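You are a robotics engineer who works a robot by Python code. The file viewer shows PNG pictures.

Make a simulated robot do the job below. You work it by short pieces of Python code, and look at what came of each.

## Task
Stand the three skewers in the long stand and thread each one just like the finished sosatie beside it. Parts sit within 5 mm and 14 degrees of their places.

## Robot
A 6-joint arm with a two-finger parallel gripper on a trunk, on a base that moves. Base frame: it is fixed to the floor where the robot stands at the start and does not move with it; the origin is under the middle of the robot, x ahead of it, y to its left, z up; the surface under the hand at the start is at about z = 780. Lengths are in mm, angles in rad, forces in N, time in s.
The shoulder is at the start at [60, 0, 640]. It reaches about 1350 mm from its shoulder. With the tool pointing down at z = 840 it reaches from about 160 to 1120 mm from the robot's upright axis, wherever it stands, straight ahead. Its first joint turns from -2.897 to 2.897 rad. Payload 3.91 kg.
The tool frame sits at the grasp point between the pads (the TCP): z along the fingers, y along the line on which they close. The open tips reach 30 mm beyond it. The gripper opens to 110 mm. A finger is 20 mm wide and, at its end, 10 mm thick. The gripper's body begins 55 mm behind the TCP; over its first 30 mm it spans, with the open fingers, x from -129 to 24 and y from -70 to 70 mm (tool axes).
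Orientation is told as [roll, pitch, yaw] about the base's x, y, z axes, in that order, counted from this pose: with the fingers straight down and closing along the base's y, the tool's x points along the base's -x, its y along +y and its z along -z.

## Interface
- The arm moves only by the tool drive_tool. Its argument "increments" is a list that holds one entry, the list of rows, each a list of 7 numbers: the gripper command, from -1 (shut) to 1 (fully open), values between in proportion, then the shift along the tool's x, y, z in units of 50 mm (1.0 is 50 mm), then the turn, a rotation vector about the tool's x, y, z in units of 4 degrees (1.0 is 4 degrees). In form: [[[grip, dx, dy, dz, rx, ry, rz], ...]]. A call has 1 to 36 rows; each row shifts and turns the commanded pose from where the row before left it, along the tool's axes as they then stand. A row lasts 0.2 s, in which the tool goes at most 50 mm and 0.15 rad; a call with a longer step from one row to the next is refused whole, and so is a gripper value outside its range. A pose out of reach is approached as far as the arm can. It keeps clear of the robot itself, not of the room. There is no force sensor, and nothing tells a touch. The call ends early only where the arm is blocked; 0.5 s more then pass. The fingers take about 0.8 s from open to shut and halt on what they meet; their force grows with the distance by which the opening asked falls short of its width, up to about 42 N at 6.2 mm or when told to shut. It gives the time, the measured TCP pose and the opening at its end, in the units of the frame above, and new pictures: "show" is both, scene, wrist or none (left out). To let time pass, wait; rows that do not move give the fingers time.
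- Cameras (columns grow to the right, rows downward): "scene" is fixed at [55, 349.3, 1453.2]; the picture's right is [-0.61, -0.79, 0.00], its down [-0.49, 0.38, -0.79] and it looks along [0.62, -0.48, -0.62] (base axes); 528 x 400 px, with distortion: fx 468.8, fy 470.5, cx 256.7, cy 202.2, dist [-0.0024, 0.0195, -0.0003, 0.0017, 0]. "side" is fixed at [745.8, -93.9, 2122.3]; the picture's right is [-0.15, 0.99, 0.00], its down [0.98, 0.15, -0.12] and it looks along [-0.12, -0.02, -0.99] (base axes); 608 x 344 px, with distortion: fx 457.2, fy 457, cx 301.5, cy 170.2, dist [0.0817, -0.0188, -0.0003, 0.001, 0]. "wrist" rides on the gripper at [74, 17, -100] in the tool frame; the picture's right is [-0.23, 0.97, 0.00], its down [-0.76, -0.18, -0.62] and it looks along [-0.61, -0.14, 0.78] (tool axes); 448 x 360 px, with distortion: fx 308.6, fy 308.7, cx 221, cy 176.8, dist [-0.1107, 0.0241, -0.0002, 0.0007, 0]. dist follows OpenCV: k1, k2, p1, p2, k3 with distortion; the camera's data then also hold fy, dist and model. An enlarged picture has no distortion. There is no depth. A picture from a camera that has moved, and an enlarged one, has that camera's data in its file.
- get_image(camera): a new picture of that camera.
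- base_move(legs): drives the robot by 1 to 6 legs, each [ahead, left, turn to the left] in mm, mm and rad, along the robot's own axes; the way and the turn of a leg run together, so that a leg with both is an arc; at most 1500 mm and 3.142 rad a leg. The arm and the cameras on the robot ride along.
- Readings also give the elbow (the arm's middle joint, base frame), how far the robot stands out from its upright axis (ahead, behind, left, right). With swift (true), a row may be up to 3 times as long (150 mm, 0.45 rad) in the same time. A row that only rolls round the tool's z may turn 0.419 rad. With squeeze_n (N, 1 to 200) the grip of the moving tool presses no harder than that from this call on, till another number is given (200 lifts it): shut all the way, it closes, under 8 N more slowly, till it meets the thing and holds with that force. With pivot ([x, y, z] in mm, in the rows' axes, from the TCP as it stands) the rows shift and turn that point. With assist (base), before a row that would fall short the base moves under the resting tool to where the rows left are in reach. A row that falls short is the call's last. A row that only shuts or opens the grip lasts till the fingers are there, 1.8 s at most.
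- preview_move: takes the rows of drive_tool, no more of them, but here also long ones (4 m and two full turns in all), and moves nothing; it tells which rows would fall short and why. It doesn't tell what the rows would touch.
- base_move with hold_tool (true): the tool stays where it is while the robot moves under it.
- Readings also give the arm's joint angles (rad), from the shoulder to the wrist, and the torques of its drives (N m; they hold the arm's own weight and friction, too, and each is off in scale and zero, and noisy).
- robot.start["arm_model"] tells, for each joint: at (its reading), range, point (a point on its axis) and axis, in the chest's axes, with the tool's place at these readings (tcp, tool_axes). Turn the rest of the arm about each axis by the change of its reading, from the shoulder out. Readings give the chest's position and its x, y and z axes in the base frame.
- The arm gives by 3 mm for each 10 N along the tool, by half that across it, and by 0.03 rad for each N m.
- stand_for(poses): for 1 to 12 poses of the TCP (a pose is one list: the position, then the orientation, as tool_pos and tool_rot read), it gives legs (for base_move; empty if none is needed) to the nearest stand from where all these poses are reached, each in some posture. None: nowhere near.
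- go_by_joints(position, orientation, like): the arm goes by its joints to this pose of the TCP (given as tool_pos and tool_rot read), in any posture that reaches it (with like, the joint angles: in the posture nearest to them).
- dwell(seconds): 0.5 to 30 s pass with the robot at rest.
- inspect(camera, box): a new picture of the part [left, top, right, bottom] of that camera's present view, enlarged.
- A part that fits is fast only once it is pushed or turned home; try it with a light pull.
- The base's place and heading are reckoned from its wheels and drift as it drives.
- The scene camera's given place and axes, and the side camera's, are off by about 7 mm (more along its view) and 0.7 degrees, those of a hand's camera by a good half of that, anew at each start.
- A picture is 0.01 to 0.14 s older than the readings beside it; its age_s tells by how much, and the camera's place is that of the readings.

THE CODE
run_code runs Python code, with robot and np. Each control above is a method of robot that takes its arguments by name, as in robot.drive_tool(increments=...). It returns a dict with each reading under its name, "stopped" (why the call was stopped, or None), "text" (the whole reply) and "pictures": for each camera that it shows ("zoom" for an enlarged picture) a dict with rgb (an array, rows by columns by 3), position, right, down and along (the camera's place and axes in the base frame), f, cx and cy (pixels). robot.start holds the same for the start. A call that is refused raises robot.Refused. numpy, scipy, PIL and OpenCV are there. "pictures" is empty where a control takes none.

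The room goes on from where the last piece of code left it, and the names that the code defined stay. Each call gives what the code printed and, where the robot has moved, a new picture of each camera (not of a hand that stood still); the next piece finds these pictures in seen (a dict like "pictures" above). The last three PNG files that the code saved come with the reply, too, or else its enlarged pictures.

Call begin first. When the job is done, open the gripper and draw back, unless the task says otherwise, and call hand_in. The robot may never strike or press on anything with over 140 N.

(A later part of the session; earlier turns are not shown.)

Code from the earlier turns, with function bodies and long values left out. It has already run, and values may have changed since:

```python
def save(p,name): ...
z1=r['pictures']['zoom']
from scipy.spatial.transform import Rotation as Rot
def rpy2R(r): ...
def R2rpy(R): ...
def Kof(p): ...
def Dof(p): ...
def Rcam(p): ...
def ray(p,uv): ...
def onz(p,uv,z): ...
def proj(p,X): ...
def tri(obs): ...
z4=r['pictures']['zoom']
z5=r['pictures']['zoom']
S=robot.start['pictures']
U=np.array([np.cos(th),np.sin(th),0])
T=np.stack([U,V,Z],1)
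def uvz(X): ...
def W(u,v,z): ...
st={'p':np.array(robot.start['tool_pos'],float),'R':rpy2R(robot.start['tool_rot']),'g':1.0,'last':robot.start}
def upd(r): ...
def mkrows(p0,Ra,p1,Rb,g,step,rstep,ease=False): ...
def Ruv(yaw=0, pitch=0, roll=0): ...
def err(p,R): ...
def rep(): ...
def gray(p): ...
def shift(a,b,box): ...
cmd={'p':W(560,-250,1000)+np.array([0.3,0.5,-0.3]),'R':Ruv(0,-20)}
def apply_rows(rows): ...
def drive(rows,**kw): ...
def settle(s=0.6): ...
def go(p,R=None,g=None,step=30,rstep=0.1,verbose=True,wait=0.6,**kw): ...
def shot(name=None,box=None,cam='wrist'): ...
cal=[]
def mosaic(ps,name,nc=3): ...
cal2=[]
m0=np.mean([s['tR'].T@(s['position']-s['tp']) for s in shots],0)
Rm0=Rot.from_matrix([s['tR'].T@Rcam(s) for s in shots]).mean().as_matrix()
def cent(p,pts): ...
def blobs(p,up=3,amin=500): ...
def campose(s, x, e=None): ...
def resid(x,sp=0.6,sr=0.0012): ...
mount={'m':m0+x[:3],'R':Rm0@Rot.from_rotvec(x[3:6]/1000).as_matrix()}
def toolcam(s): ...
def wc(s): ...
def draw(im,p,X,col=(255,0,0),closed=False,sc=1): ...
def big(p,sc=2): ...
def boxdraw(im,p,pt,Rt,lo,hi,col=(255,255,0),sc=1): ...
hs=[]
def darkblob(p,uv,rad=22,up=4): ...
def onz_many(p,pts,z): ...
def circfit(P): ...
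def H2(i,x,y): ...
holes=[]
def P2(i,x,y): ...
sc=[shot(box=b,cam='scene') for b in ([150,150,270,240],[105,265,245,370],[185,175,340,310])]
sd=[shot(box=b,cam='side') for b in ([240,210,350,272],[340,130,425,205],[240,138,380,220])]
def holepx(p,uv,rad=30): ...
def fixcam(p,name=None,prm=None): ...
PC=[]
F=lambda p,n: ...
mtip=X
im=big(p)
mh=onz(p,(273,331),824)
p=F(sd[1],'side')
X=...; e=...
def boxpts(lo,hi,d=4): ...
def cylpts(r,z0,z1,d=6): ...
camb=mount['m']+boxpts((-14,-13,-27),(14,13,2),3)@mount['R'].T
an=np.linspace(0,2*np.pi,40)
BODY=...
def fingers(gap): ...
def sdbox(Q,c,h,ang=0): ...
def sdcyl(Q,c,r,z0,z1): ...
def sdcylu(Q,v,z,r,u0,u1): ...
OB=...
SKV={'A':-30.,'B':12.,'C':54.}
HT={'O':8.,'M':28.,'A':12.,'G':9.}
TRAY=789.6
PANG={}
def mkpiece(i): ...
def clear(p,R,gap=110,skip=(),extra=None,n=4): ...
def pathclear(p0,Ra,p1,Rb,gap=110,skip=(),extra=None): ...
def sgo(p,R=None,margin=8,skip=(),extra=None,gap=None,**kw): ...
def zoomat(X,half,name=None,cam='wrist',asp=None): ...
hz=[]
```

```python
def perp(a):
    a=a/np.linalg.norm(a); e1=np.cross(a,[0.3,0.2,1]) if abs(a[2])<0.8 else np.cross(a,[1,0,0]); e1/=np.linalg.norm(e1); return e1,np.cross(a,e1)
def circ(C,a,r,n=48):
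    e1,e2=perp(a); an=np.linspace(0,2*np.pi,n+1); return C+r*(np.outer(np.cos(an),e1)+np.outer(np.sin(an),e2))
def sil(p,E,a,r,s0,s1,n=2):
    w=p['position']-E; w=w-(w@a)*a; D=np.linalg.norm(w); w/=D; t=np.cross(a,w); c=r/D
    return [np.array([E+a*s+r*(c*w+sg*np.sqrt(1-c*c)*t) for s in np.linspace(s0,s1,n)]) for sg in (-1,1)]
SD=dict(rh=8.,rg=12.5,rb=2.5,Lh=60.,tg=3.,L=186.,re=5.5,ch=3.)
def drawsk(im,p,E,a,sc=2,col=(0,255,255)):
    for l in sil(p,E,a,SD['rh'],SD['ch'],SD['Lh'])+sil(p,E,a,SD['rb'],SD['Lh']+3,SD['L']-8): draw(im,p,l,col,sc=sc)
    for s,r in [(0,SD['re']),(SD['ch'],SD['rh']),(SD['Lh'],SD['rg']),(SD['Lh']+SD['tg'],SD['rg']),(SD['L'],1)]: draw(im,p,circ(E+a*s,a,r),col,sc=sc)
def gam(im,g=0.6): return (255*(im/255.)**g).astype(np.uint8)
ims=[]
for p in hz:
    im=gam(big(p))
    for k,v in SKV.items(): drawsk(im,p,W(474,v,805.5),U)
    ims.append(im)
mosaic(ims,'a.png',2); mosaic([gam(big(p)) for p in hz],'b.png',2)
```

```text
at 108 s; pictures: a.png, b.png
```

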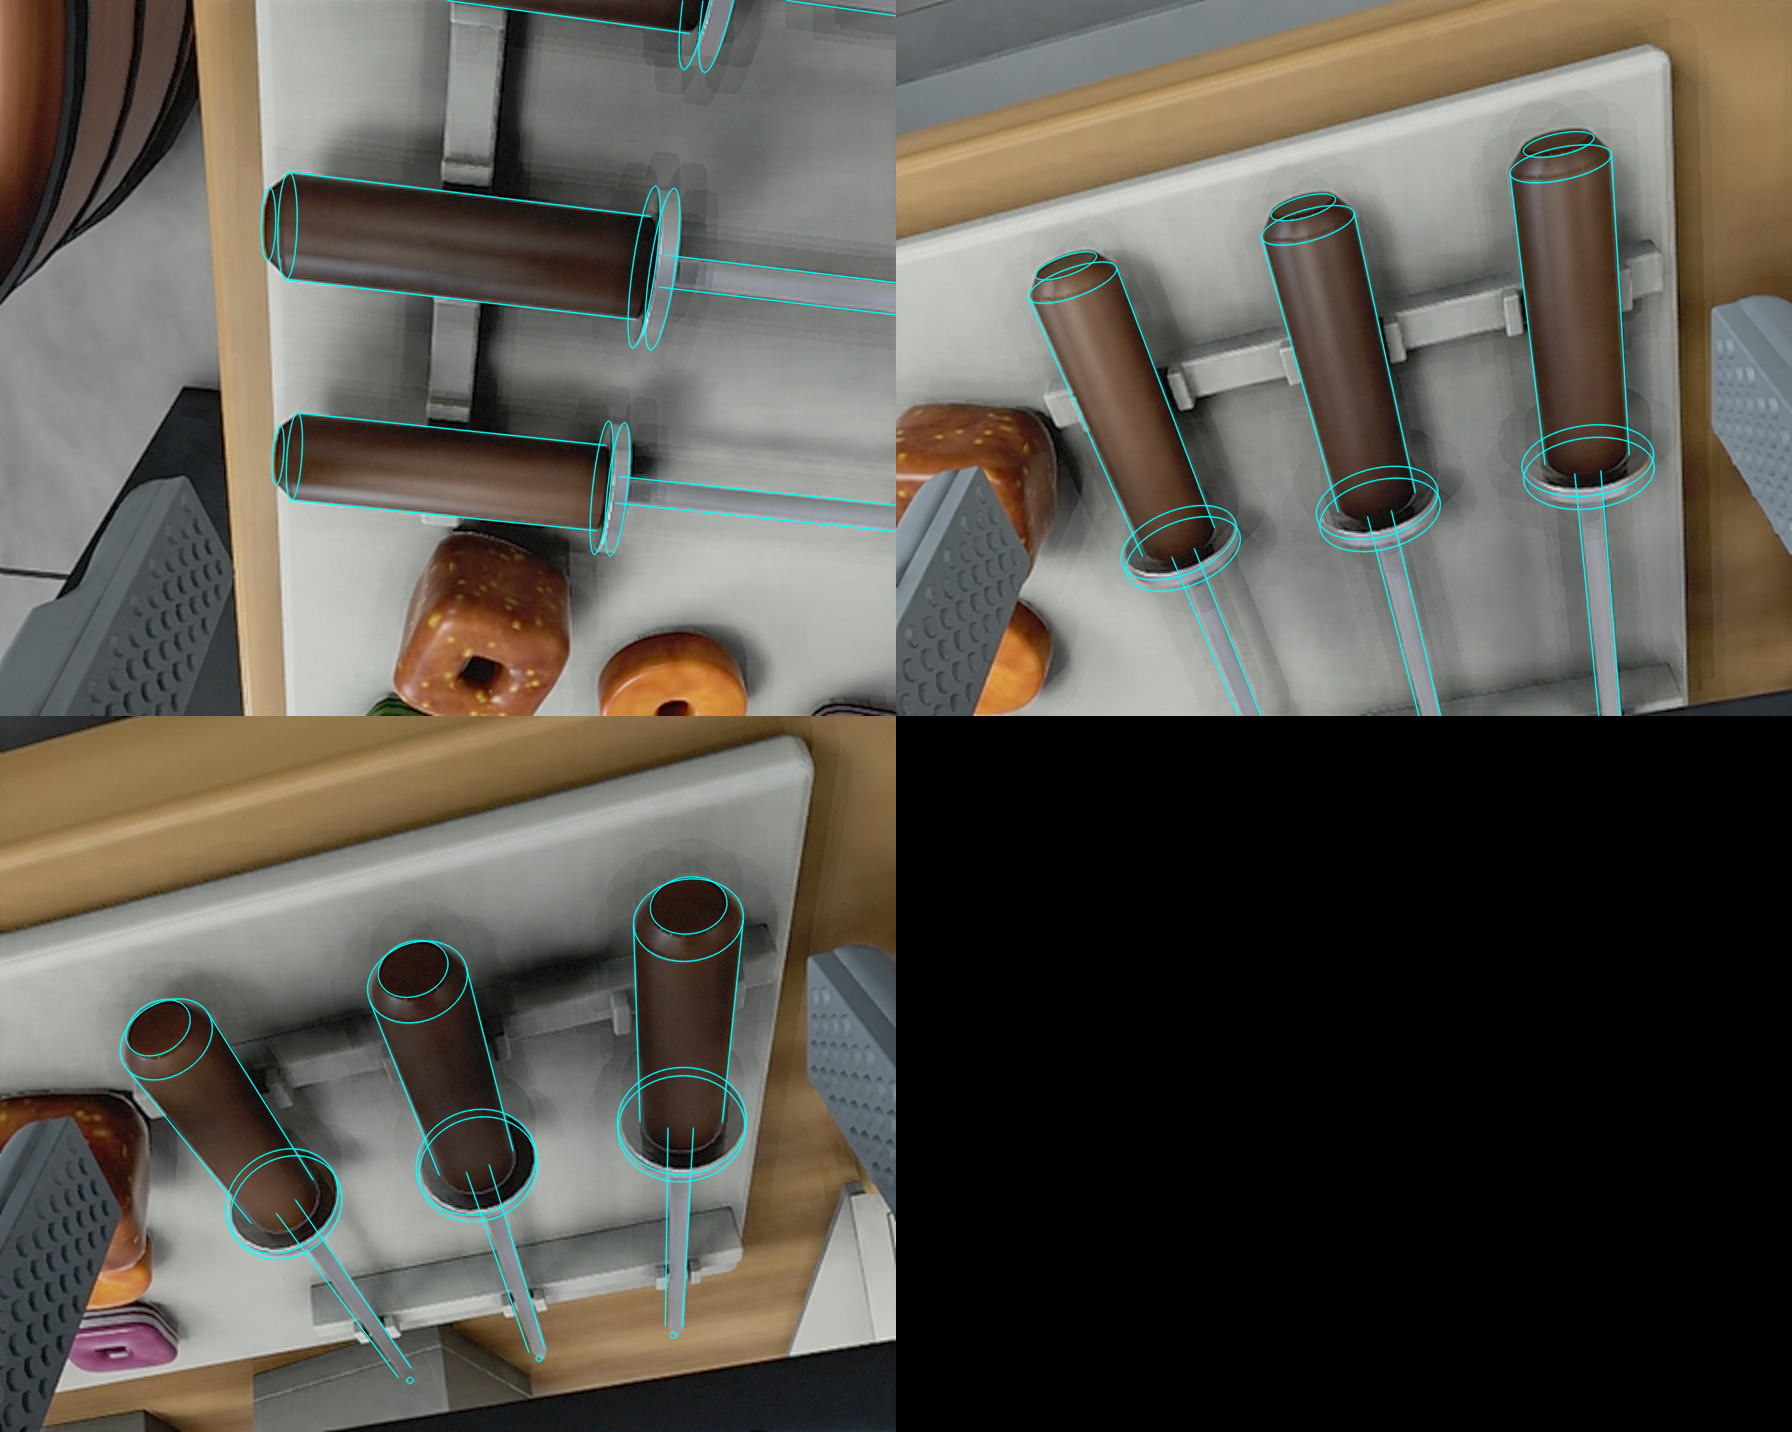

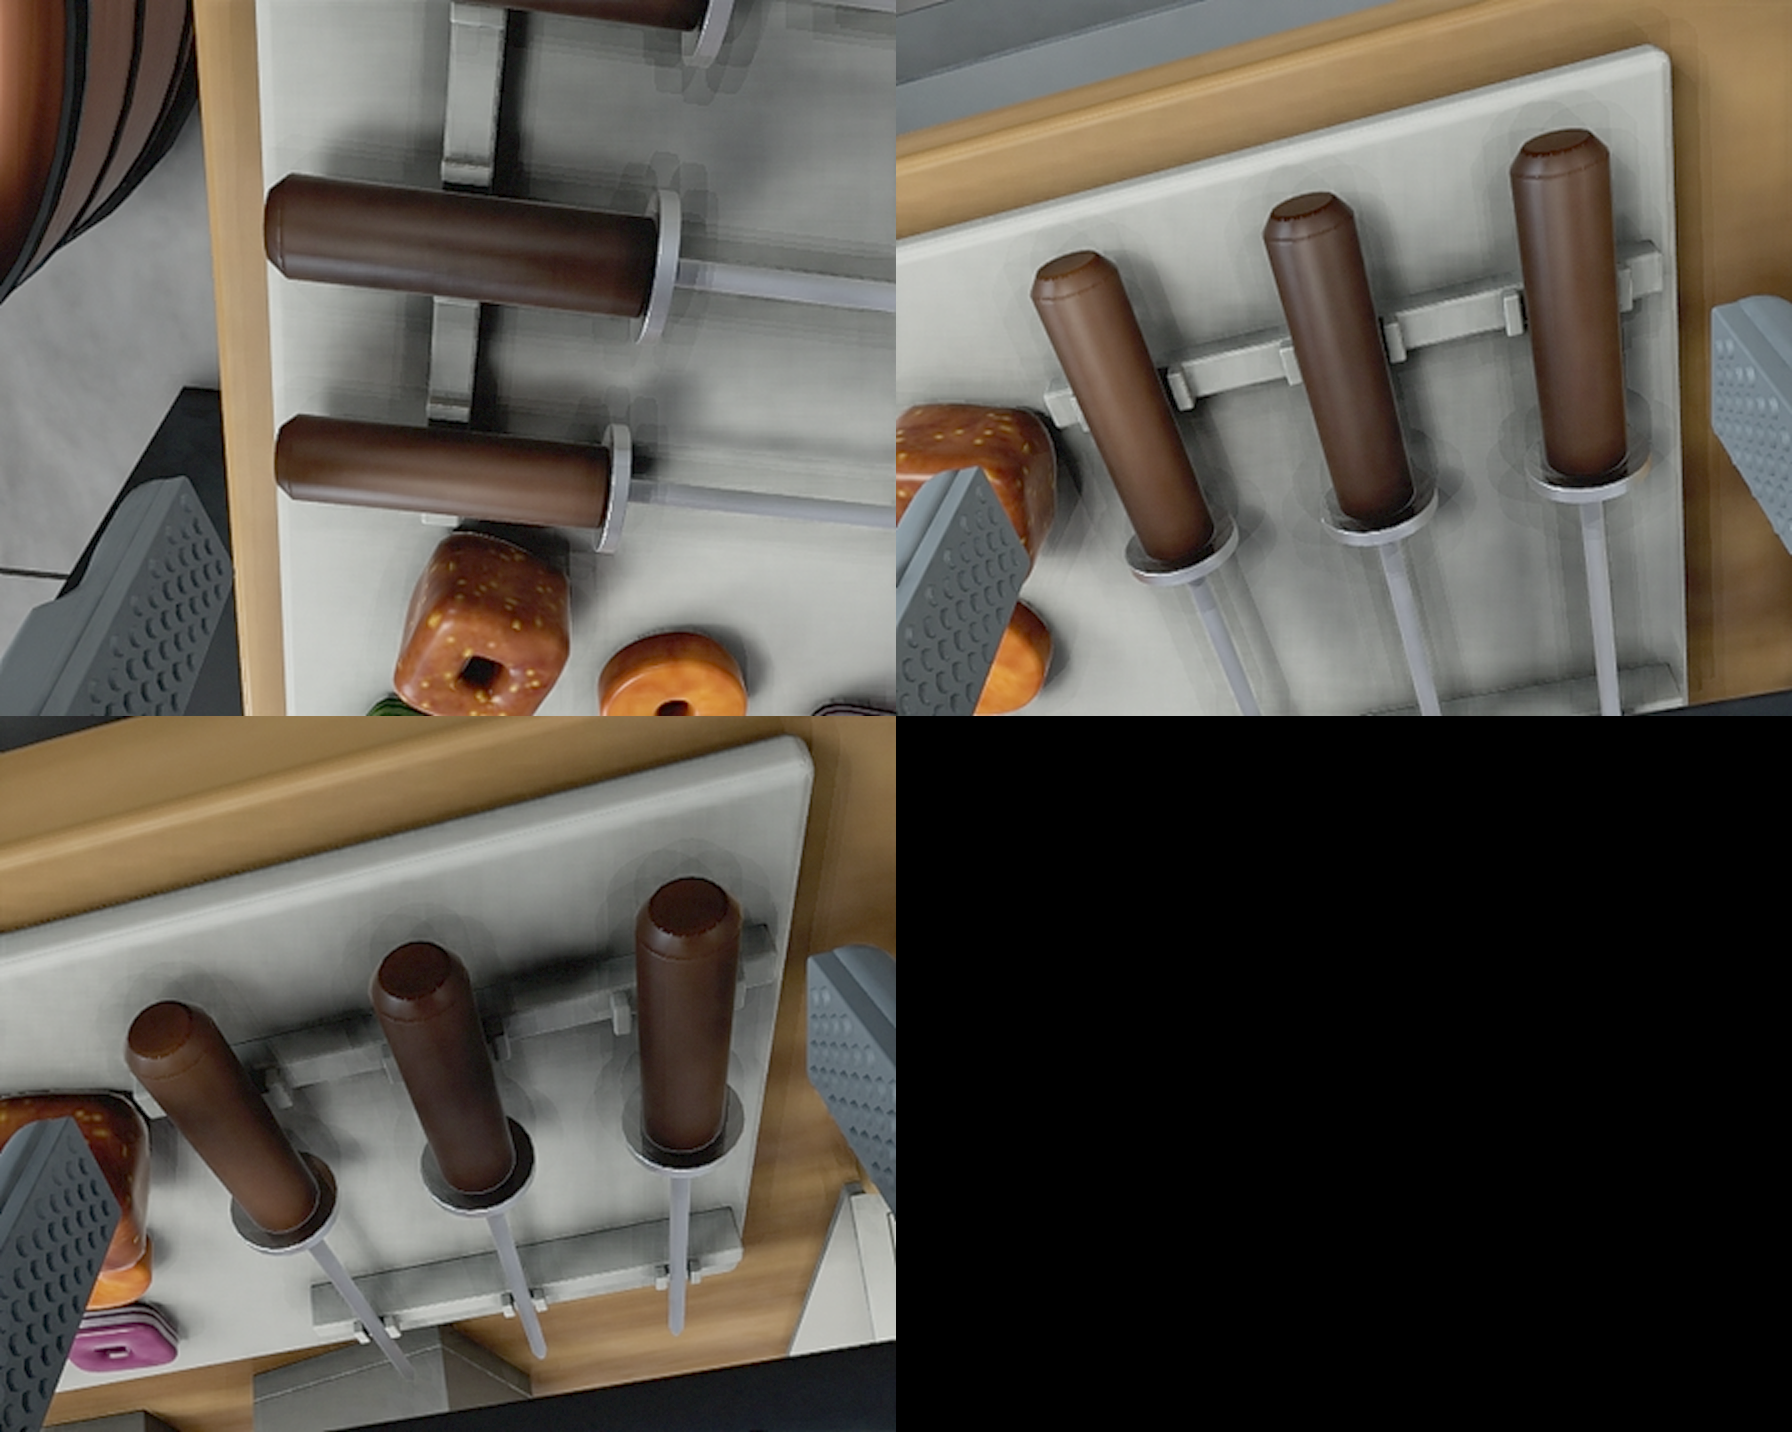

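```python
def camoverlay(lo,hi,ss):
    ims=[]
    for s in ss:
        im=gam(big(s),0.55); boxdraw(im,s,s['cp']+s['cR']@mount['m'],s['cR']@mount['R'],lo,hi,(255,0,255),2); ims.append(im)
    return ims
ss=[zoomat(cmd['p']+cmd['R']@mount['m'],44,cam='scene')]
sgo(W(520,-60,960),Ruv(0,10))
sgo(W(640,-280,960),Ruv(-35,70))
print(st['last']['joint angles'],st['last']['elbow'])
ss.append(zoomat(cmd['p']+cmd['R']@mount['m'],44,cam='scene'))
mosaic(camoverlay((-14,-13,-27),(14,13,2),ss),'a.png',2)
```

```text
clear (10.5, 'fing', 'skA', np.float64(0.0)) t 110.2 cmd [520. -60. 960.] err [ 0.2   0.28 -0.2 ] [0.17 0.15 0.07] gap 110.0
clear (82.4, 'cam', 'p12', np.float64(1.0)) t 113.9 cmd [ 640. -280.  960.] err [-0.64 -1.23 -0.7 ] [ 0.07 -0.07 -0.27] gap 110.0
[0.106, -0.182, 0.0, 2.21, -1.95, 0.265, 2.054] [-3.5, 7.4, 1231.2]
at 114 s; pictures: scene, wrist, side
```

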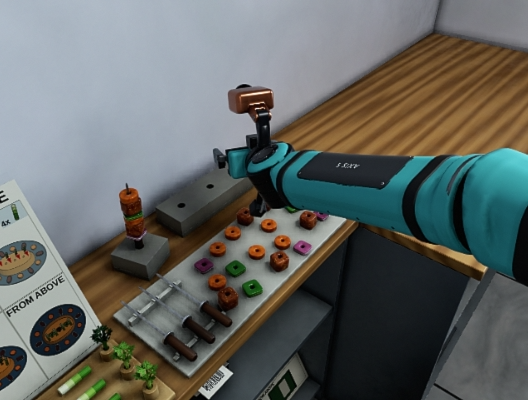

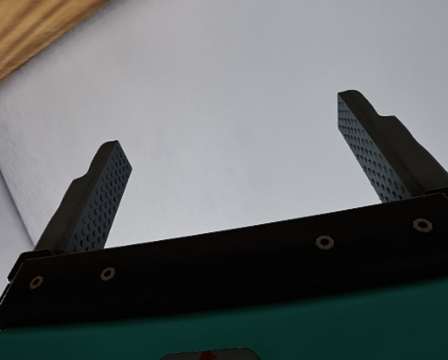

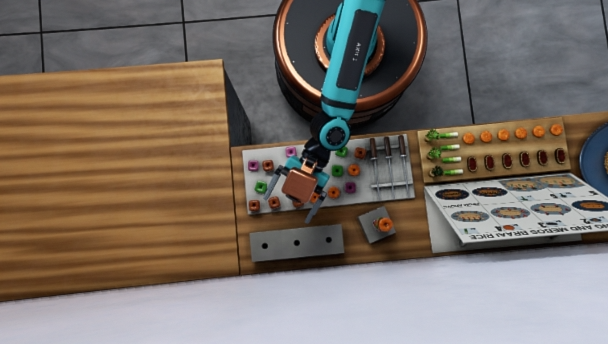

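View /workdir/runs/start0/a.png

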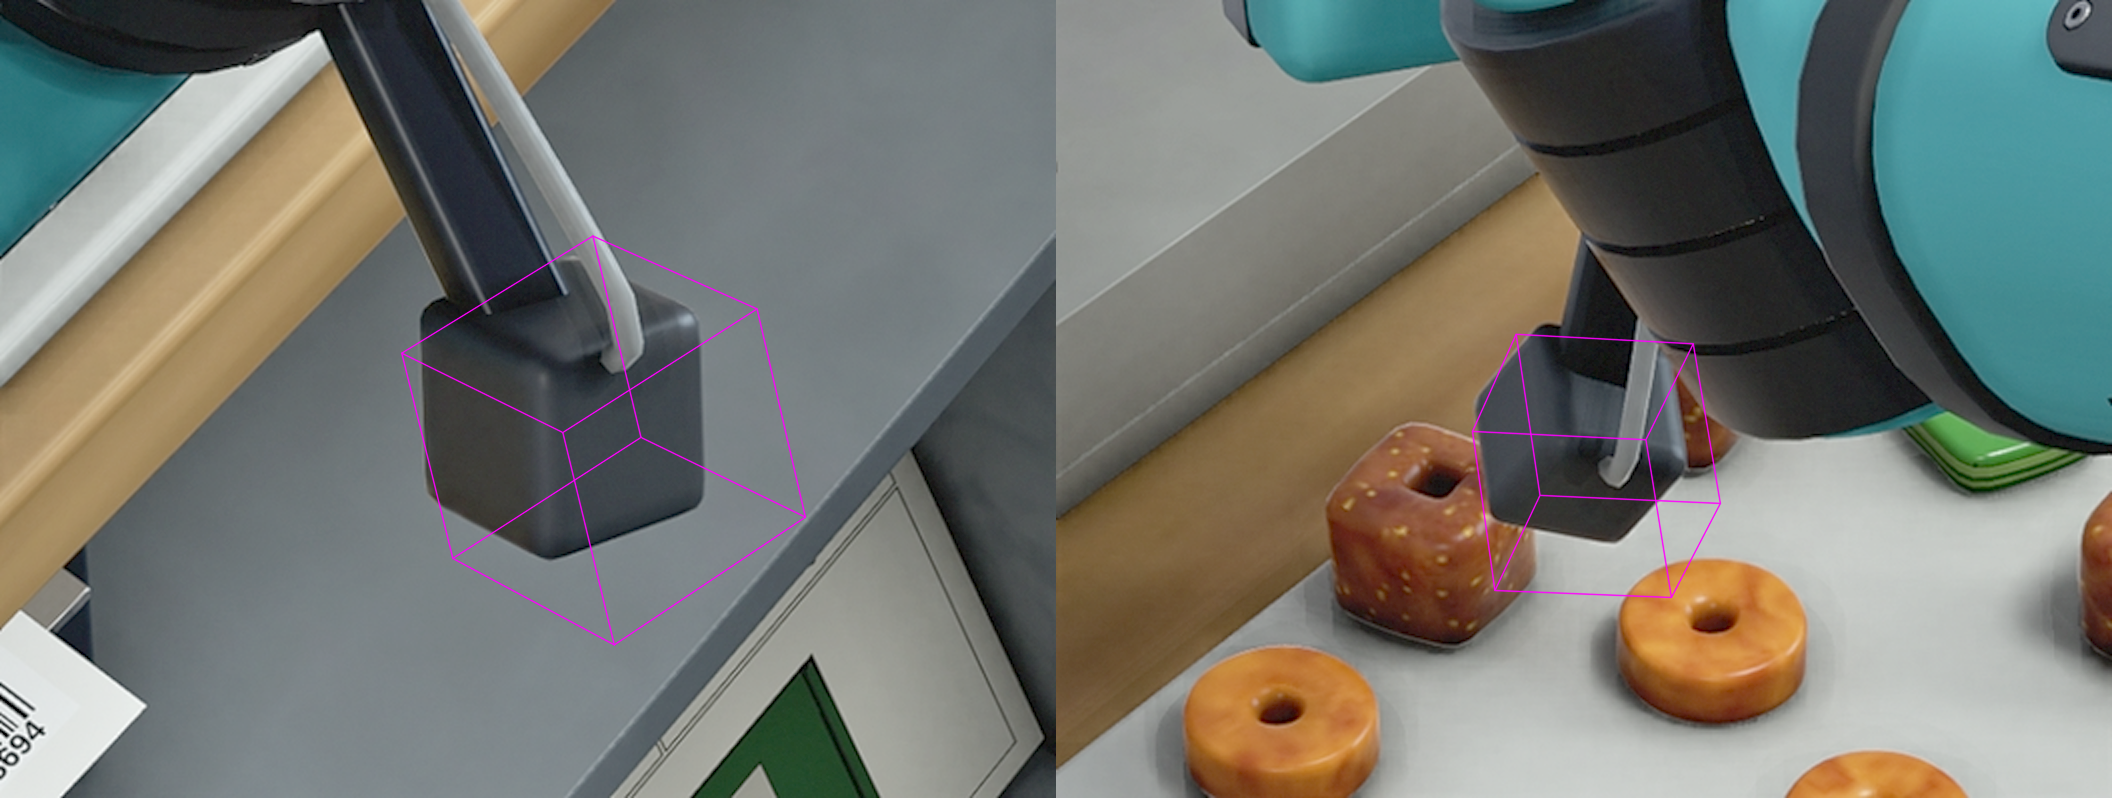

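```python
al=Rm0[:,2]; rr=np.array([0,1.,0]); rr=rr-(rr@al)*al; rr/=np.linalg.norm(rr); Rh=np.stack([rr,np.cross(al,rr),al],1)
ims=[]
for s in ss:
    im=gam(big(s),0.55)
    boxdraw(im,s,s['cp']+s['cR']@m0,s['cR']@Rh,(-12,-12,-24),(12,12,0),(255,0,255),2)
    boxdraw(im,s,s['cp']+s['cR']@m0,s['cR']@Rm0,(-12,-12,-24),(12,12,0),(0,255,0),2)
    ims.append(im[150:700,200:900])
mosaic(ims,'a.png',2)
```

```text
at 114 s; pictures: a.png
```

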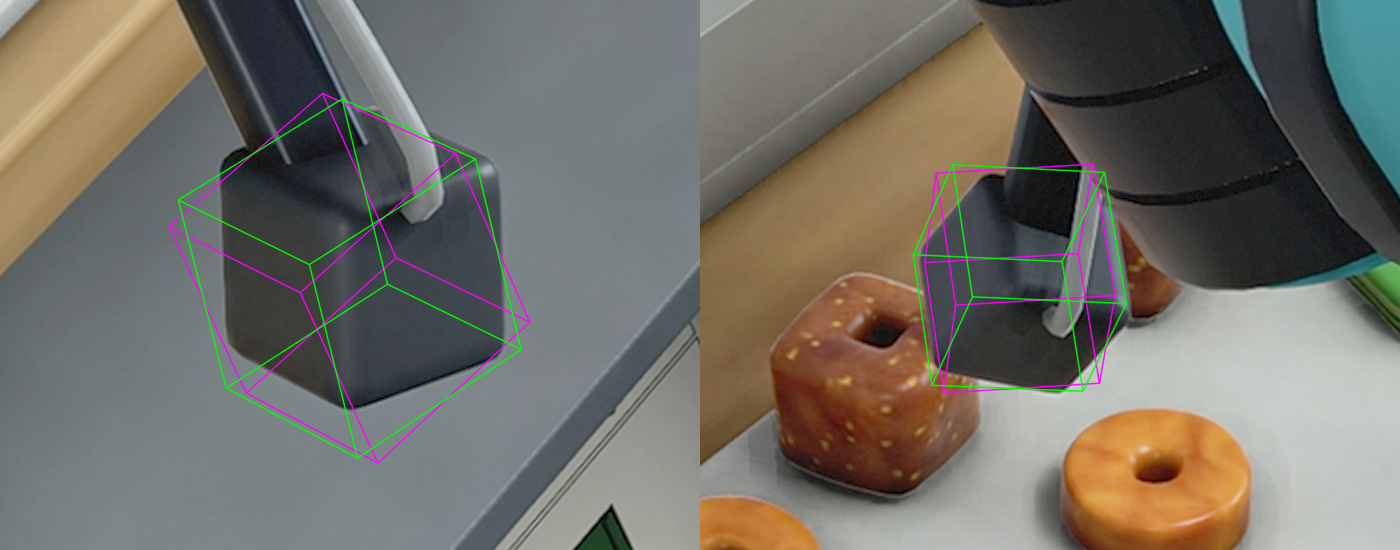

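```python
BODY['cam']=m0+boxpts((-12,-12,-25),(13,12,0),3)@Rm0.T
SD.update(rh=7.8,rg=12.)
OB['rack']=lambda Q:np.minimum(sdbox(Q,(504.7,12,794),(4,60,7)),sdbox(Q,(615,12,797),(4,60,9)))
# poster leans back: foot near u=635 (z 790), top at u=782 (z 1040)
def posterd(Q):
    n=np.array([-0.862,0,0.507]); return np.maximum((Q-np.array([625,0,790]))@n,np.maximum(102-Q[:,1],Q[:,2]-1045))
OB['poster']=posterd
PANG[17]=-5
for a in (20,22,24):
    ut=527+(a-20)*0.4; zt=828.7
    print('a',a)
    for k,v in SKV.items(): print('  ',k,clear(W(ut,v,zt),Ruv(0,-a),22,n=7))
    for h in holes:
        hu=uvz(h); res=[]
        for yw in range(0,46,5):
            R=Ruv(yw,90-a); d=np.array([np.cos(np.radians(yw)),np.sin(np.radians(yw))]); off=zt-805.5
            c=clear(W(hu[0]-off*d[0],hu[1]-off*d[1],800+ut-474),R,30,n=1,skip=('stand',))[0]; res.append((yw,c[0],c[2]))
        print('  ',res)
```

```text
a 20
   A [(1.0, 'fing', 'p17'), (1.9, 'fing', 'skA'), (2.3, 'fing', 'rack'), (6.5, 'lens', 'mstand'), (7.4, 'fing', 'tray'), (8.1, 'fing', 'skB'), (8.7, 'box', 'mstand')]
   B [(1.9, 'fing', 'skB'), (2.3, 'fing', 'rack'), (7.4, 'fing', 'tray'), (8.1, 'fing', 'skA'), (8.1, 'fing', 'skC'), (8.8, 'box', 'mstand'), (15.6, 'fing', 'table')]
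   C [(1.9, 'fing', 'skC'), (2.3, 'fing', 'rack'), (7.2, 'body', 'herbs'), (7.4, 'fing', 'tray'), (8.1, 'fing', 'skB'), (9.0, 'box', 'herbs'), (13.0, 'box', 'poster')]
   [(0, 4.0, 'p11'), (5, 7.1, 'p11'), (10, 3.9, 'p10'), (15, 2.7, 'p10'), (20, 4.2, 'p10'), (25, 6.8, 'p10'), (30, -4.5, 'p5'), (35, -13.2, 'p5'), (40, -12.5, 'p5'), (45, -10.3, 'p5')]
   [(0, -2.2, 'p8'), (5, -4.4, 'p8'), (10, -3.2, 'p8'), (15, -0.8, 'p8'), (20, 1.7, 'p4'), (25, -6.8, 'p4'), (30, -8.4, 'p4'), (35, -7.7, 'p4'), (40, -5.5, 'p4'), (45, -13.1, 'p3')]
   [(0, -1.4, 'p2'), (5, -1.4, 'p2'), (10, -0.8, 'p2'), (15, 2.2, 'p2'), (20, 2.9, 'p3'), (25, 4.3, 'p3'), (30, 8.6, 'p3'), (35, 15.7, 'table'), (40, 15.7, 'table'), (45, 15.7, 'table')]
a 22
   A [(1.0, 'fing', 'p17'), (1.6, 'fing', 'skA'), (2.9, 'fing', 'rack'), (5.3, 'lens', 'mstand'), (6.5, 'box', 'mstand'), (7.4, 'fing', 'tray'), (7.9, 'fing', 'skB')]
   B [(1.6, 'fing', 'skB'), (2.9, 'fing', 'rack'), (6.6, 'box', 'mstand'), (7.4, 'fing', 'tray'), (7.9, 'fing', 'skA'), (7.9, 'fing', 'skC'), (9.8, 'lens', 'skB')]
   C [(1.6, 'fing', 'skC'), (2.9, 'fing', 'rack'), (5.7, 'body', 'herbs'), (7.4, 'fing', 'tray'), (7.9, 'fing', 'skB'), (9.0, 'box', 'herbs'), (9.8, 'lens', 'skC')]
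   [(0, 9.3, 'p11'), (5, 12.2, 'p11'), (10, 8.8, 'p10'), (15, 8.0, 'p10'), (20, 9.3, 'p10'), (25, 7.6, 'p5'), (30, -3.7, 'p5'), (35, -9.3, 'p5'), (40, -8.2, 'p5'), (45, -6.5, 'p5')]
   [(0, 1.4, 'p8'), (5, 1.4, 'p8'), (10, 1.4, 'p8'), (15, 4.4, 'p8'), (20, 2.6, 'p4'), (25, -5.4, 'p4'), (30, -6.7, 'p4'), (35, -5.0, 'p4'), (40, -3.2, 'p4'), (45, -12.6, 'p3')]
   [(0, 2.9, 'p4'), (5, 4.4, 'p2'), (10, 4.6, 'p2'), (15, 4.0, 'p3'), (20, 4.4, 'p3'), (25, 5.7, 'p3'), (30, 9.9, 'p3'), (35, 17.3, 'p3'), (40, 21.5, 'table'), (45, 21.5, 'table')]
a 24
   A [(1.0, 'fing', 'p17'), (1.3, 'fing', 'skA'), (3.5, 'fing', 'rack'), (4.1, 'box', 'mstand'), (4.8, 'lens', 'mstand'), (5.6, 'lens', 'skA'), (7.5, 'fing', 'tray')]
   B [(1.3, 'fing', 'skB'), (3.5, 'fing', 'rack'), (4.2, 'box', 'mstand'), (5.6, 'lens', 'skB'), (7.5, 'fing', 'tray'), (7.8, 'fing', 'skA'), (7.8, 'fing', 'skC')]
   C [(1.3, 'fing', 'skC'), (3.5, 'fing', 'rack'), (4.2, 'body', 'herbs'), (5.6, 'lens', 'skC'), (7.5, 'fing', 'tray'), (7.8, 'fing', 'skB'), (9.0, 'box', 'herbs')]
   [(0, 14.6, 'p11'), (5, 17.4, 'p11'), (10, 13.9, 'p10'), (15, 13.2, 'p10'), (20, 14.4, 'p10'), (25, 8.5, 'p5'), (30, -2.9, 'p5'), (35, -4.9, 'p5'), (40, -4.3, 'p5'), (45, -2.0, 'p5')]
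   [(0, 7.2, 'p8'), (5, 7.2, 'p8'), (10, 7.2, 'p8'), (15, 10.1, 'p8'), (20, 3.5, 'p4'), (25, -2.9, 'p4'), (30, -2.9, 'p4'), (35, -1.2, 'p4'), (40, -0.2, 'p3'), (45, -8.8, 'p3')]
   [(0, 4.8, 'p4'), (5, 10.2, 'p2'), (10, 6.7, 'p3'), (15, 5.4, 'p3'), (20, 5.8, 'p3'), (25, 7.4, 'p3'), (30, 11.4, 'p3'), (35, 18.6, 'p3'), (40, 27.3, 'table'), (45, 27.3, 'table')]
at 114 s; pictures: none, as the robot has not moved
```

```python
A_=22; UT=527.5; ZT=828.7
hu=uvz(holes[1]); res=[]
for yw in range(45,80,5):
    R=Ruv(yw,90-A_); d=np.array([np.cos(np.radians(yw)),np.sin(np.radians(yw))]); off=ZT-805.5
    P=W(hu[0]-off*d[0],hu[1]-off*d[1],798+UT-474)
    print(yw,clear(P,R,30,n=2,skip=('stand',)))
def gcmd(mm): return mm/55-1
def grip(mm,wait=0.5,**kw):
    st['g']=gcmd(mm) if mm>0 else -1.0
    r=drive([[st['g'],0,0,0,0,0,0]],**kw)
    if wait: r=settle(wait)
    print('grip',mm,'gap',r['finger_gap'],'t',r['t']); return r
sgo(W(580,-200,960),Ruv(-10,10))
grip(23)
sgo(W(UT,12,900),Ruv(0,-A_))
sgo(W(UT,12,ZT+22),Ruv(0,-A_),margin=3)
p=zoomat(W(515,12,805),100); im=gam(big(p)); drawsk(im,p,W(474,12,805.5),U); 
q=zoomat(W(560,12,830),75,cam='scene'); mosaic([im,gam(big(q),0.8)],'a.png',2); print(im.shape)
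save(im,'a.png'); save(big(q),'b.png')
print(st['last']['joint angles'])
```

```text
45 [(-12.6, 'cam', 'p3'), (3.7, 'cam', 'p4')]
50 [(-13.8, 'cam', 'p3'), (11.0, 'cam', 'tray')]
55 [(-12.8, 'cam', 'p3'), (11.0, 'cam', 'tray')]
60 [(-7.6, 'cam', 'p3'), (11.9, 'cam', 'tray')]
65 [(6.3, 'cam', 'p3'), (14.9, 'cam', 'tray')]
70 [(18.6, 'cam', 'tray'), (19.2, 'cam', 'table')]
75 [(19.2, 'cam', 'table'), (27.7, 'cam', 'tray')]
clear (88.0, 'cam', 'p12', np.float64(0.0)) t 117.7 cmd [ 580. -200.  960.] err [-0.24 -1.13  0.6 ] [ 0.23 -0.01 -0.29] gap 110.0
grip 23 gap 23.2 t 119.2
clear (15.9, 'box', 'model', np.float64(0.56)) t 121.9 cmd [527.5  12.  900. ] err [ 1.37 -1.02  0.5 ] [-0.05  0.06 -0.34] gap 23.2
clear (9.8, 'fing', 'skB', np.float64(1.0)) t 123.5 cmd [527.5  12.  850.7] err [ 1.37 -1.02 -0.2 ] [-0.05  0.06 -0.34] gap 23.2
(716, 896, 3)
[-0.291, -0.028, 0.0, 2.04, 0.019, 1.513, 0.047]
at 123 s; pictures: scene, wrist, side, a.png, b.png
```

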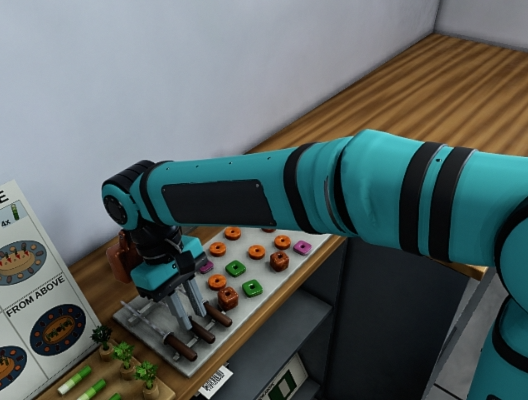

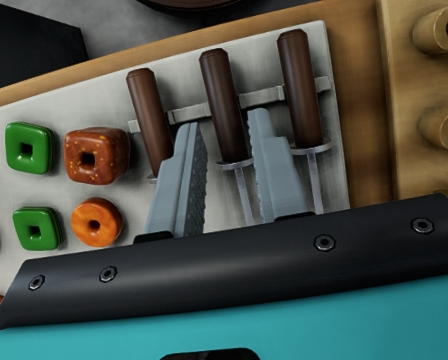

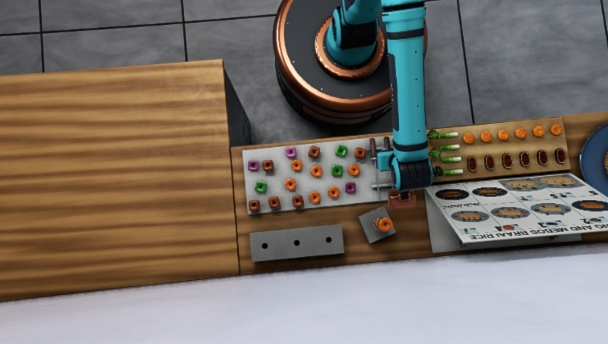

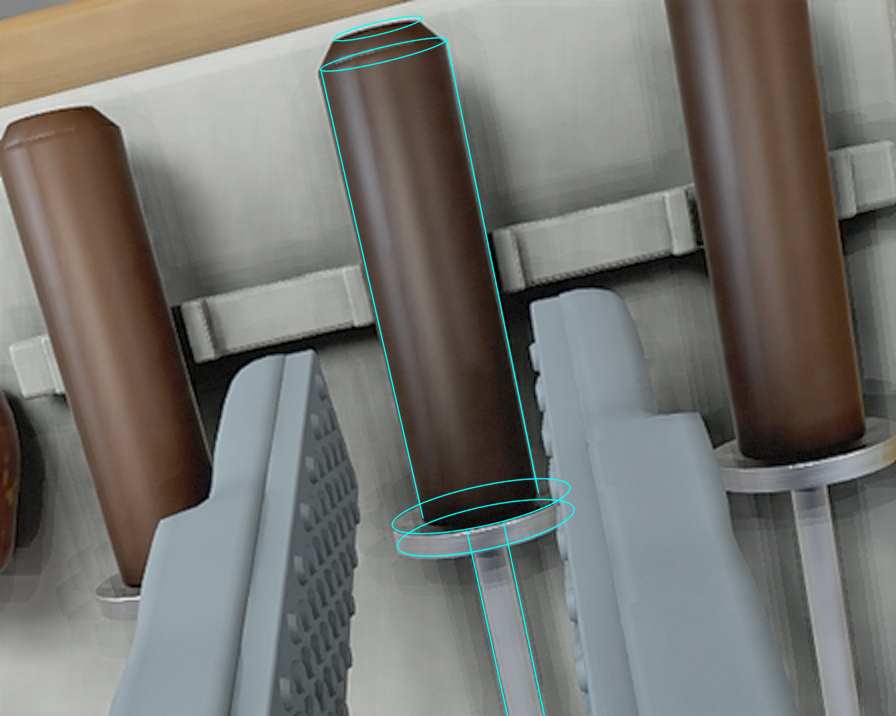

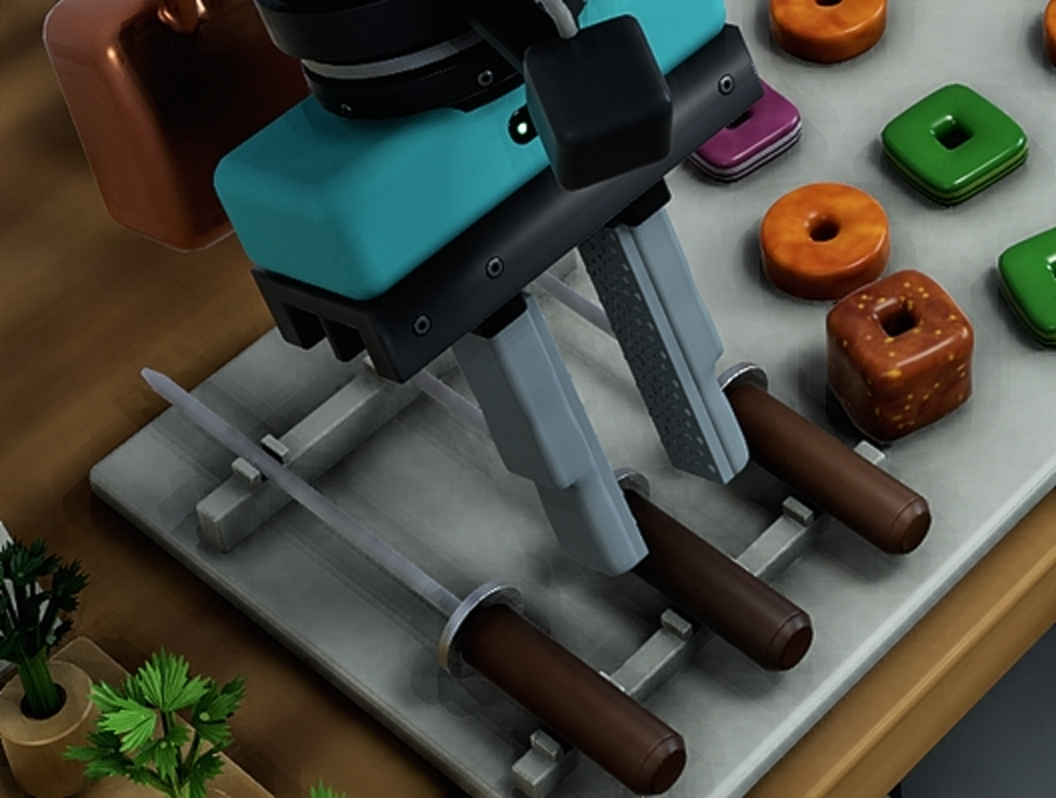

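```python
sgo(W(UT,12,ZT),Ruv(0,-A_),margin=1,step=8)
pre=zoomat(W(505,12,805),90)
grip(0,squeeze_n=40)
post=zoomat(W(505,12,805),90)
ims=[]
for p in (pre,post):
    im=gam(big(p)); drawsk(im,p,W(474,12,805.5),U); ims.append(im)
mosaic(ims,'a.png',2)
q=zoomat(W(560,12,820),75,cam='scene'); im=big(q); drawsk(im,q,W(474,12,805.5),U); save(im,'b.png')
```

```text
clear (2.1, 'fing', 'skB', np.float64(1.0)) t 125.1 cmd [527.5  12.  828.7] err [ 2.34 -0.02 -0.2 ] [-0.05  0.06 -0.34] gap 23.2
grip 0 gap 14.0 t 126.1
at 126 s; pictures: scene, wrist, side, a.png, b.png
```

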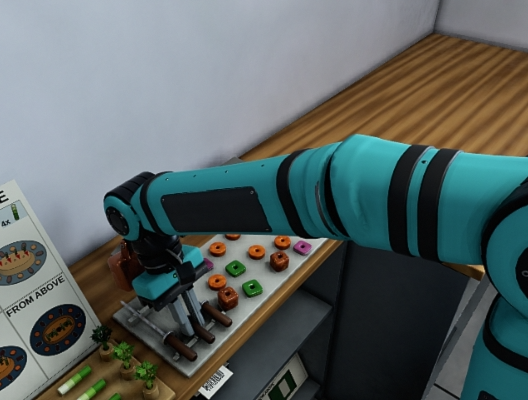

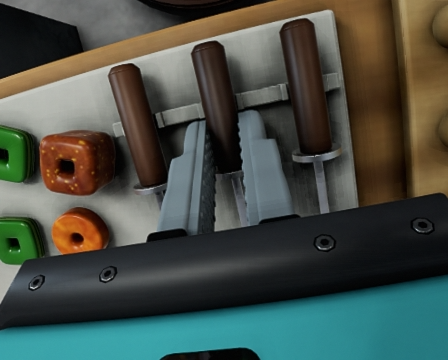

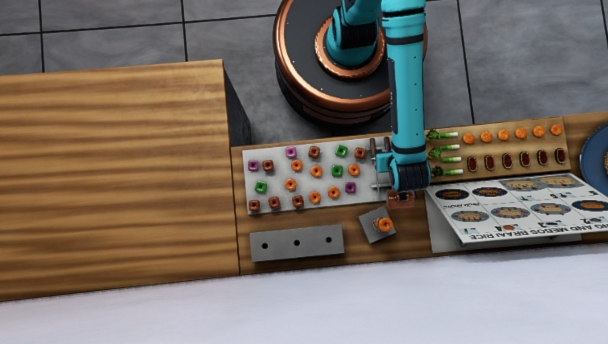

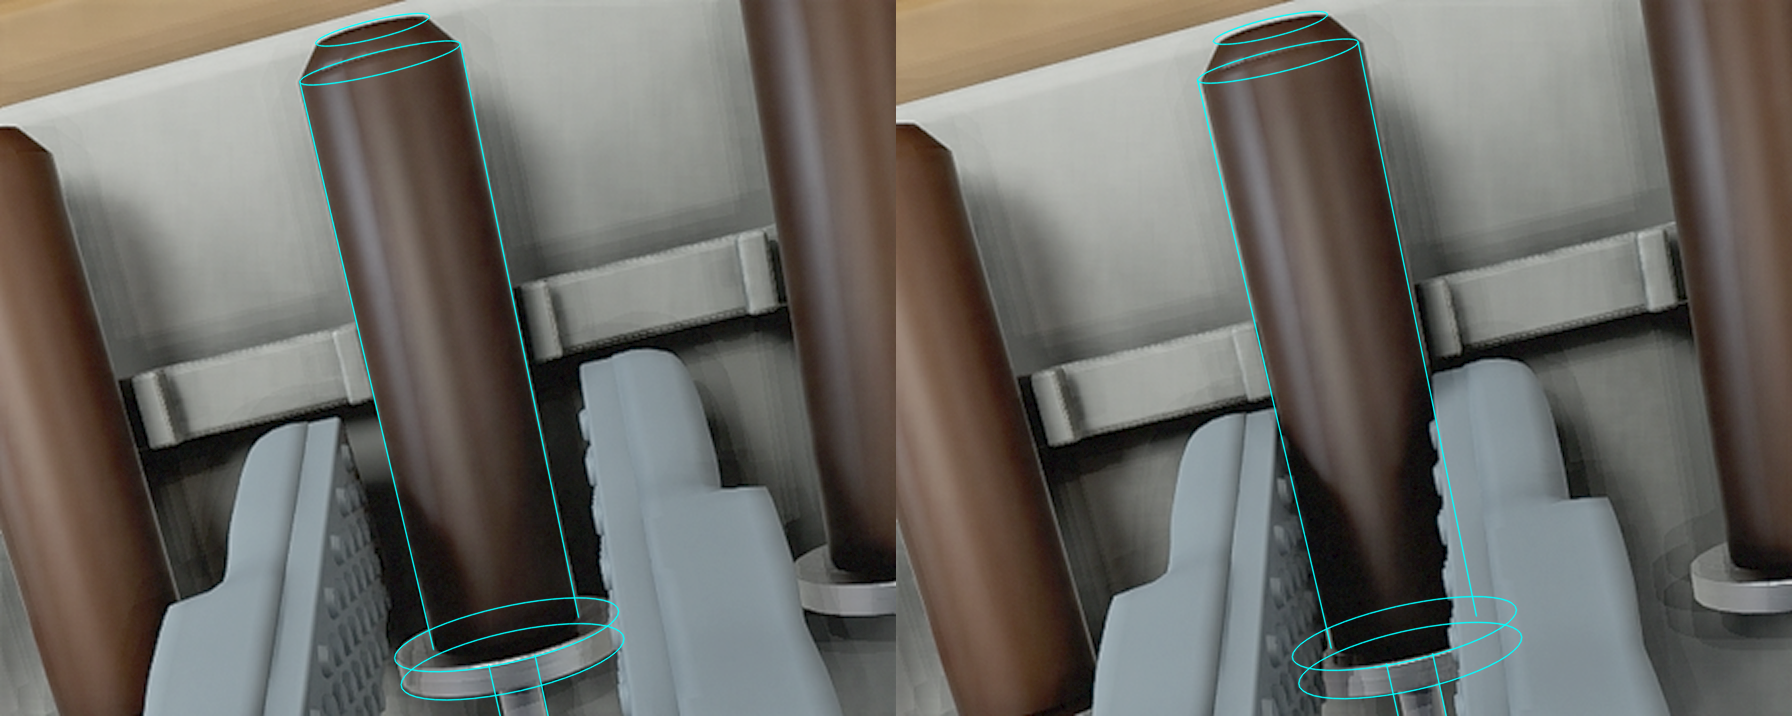

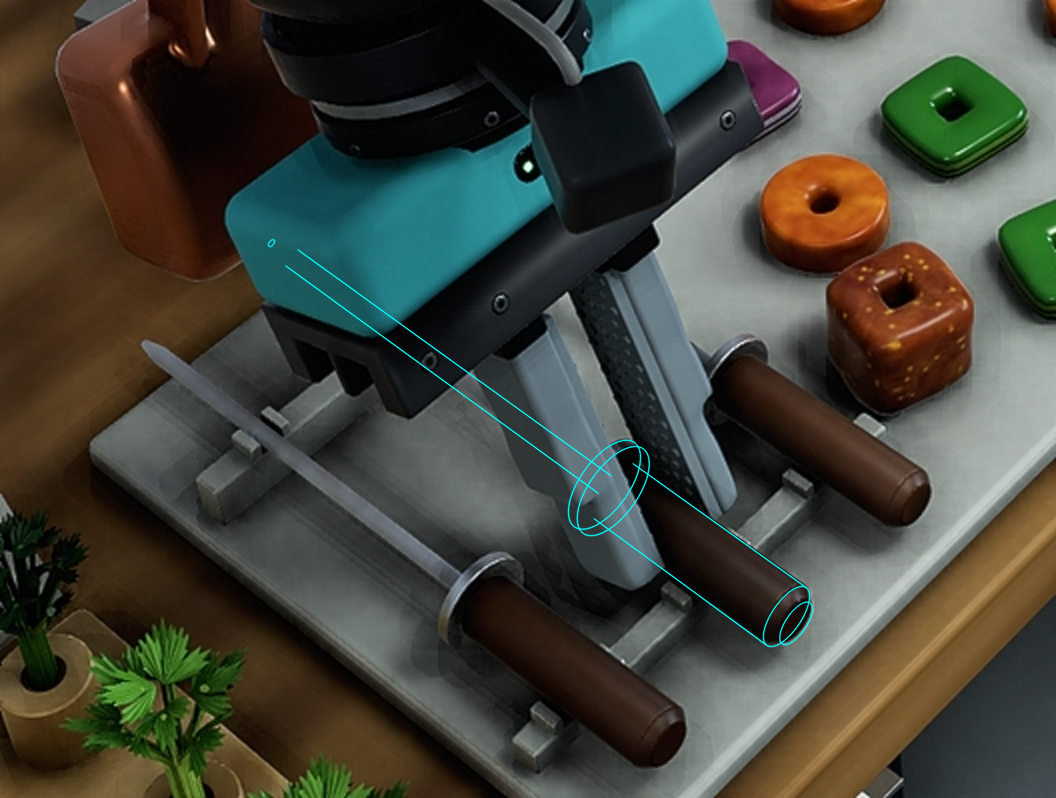

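```python
def record(v,p):
    Et=p['Rt'].T@(W(474,v,805.5)-p['pt']); at=p['Rt'].T@U
    print('in hand',Et,at); Et[1]=0; at[1]=0; at/=np.linalg.norm(at); return Et,at
Et,at=record(12,post)
def skpts(Et,at): return np.concatenate([circ(Et+at*s,at,r,10) for s,r in [(s,8) for s in range(0,61,6)]+[(61,12)]+[(s,2.5) for s in range(66,187,6)]])
def standR(yaw,at):
    # tool orientation with the skewer axis upright and heading yaw (table frame)
    p=np.degrees(np.arctan2(-at[0],-at[2])); return Ruv(yaw,p)
def standP(E,R): return E-R@Et
del OB['skB']
hbox=post['box']
sgo(W(UT-3,12,ZT+12),margin=1,step=6,wait=0)
sgo(W(UT-20,12,900),margin=4,extra=skpts(Et,at))
l1=shot(box=hbox)
sgo(W(520,-120,950),Ruv(0,0),extra=skpts(Et,at))
R1=standR(5,at); print('axis',uvz(R1@at))
E1=holes[0].copy(); E1[2]=824
Pp=standP(E1+W(-60,0,90),R1)
print(robot.preview_move(increments=[mkrows(cmd['p'],cmd['R'],Pp,R1,-1,30,0.08)])['text'])
sgo(Pp,R1,extra=skpts(Et,at),rstep=0.07)
print(st['last']['joint angles'])
l2=shot(box=hbox)
ims=[]
for p in (l1,l2):
    im=gam(big(p)); drawsk(im,toolcam(p),Et,at); ims.append(im)
mosaic(ims,'a.png',2)
q=zoomat(cmd['p']+cmd['R']@(Et+at*90),75,cam='scene'); im=big(q); drawsk(im,q,cmd['p']+cmd['R']@Et,cmd['R']@at); save(im,'b.png')
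```

```text
in hand [42.2  -0.16 41.9 ] [-0.93  0.   -0.37]
clear (2.9, 'fing', 'rack', np.float64(0.0)) t 127.2 cmd [524.5  12.  840.7] err [ 0.36 -0.12  0.3 ] [ 0.    0.12 -0.36] gap 14.0
clear (8.7, 'held', 'rack', np.float64(0.0)) t 128.9 cmd [507.5  12.  900. ] err [ 1.96 -0.3   0.3 ] [ 0.    0.12 -0.36] gap 14.0
clear (37.8, 'box', 'model', np.float64(0.09)) t 131.0 cmd [ 520. -120.  950.] err [ 0.58 -1.45 -0.3 ] [-0.06  0.   -0.31] gap 14.0
axis [-0. -0.  1.]
every row is in reach
clear (75.5, 'box', 'model', np.float64(0.0)) t 135.6 cmd [ 669.77 -190.73  968.81] err [ 1.01 -0.83 -0.31] [ 0.07  0.14 -0.17] gap 14.0
[0.185, -0.169, 0.0, 2.168, 1.56, 0.471, -1.765]
at 136 s; pictures: scene, wrist, side, a.png, b.png
```

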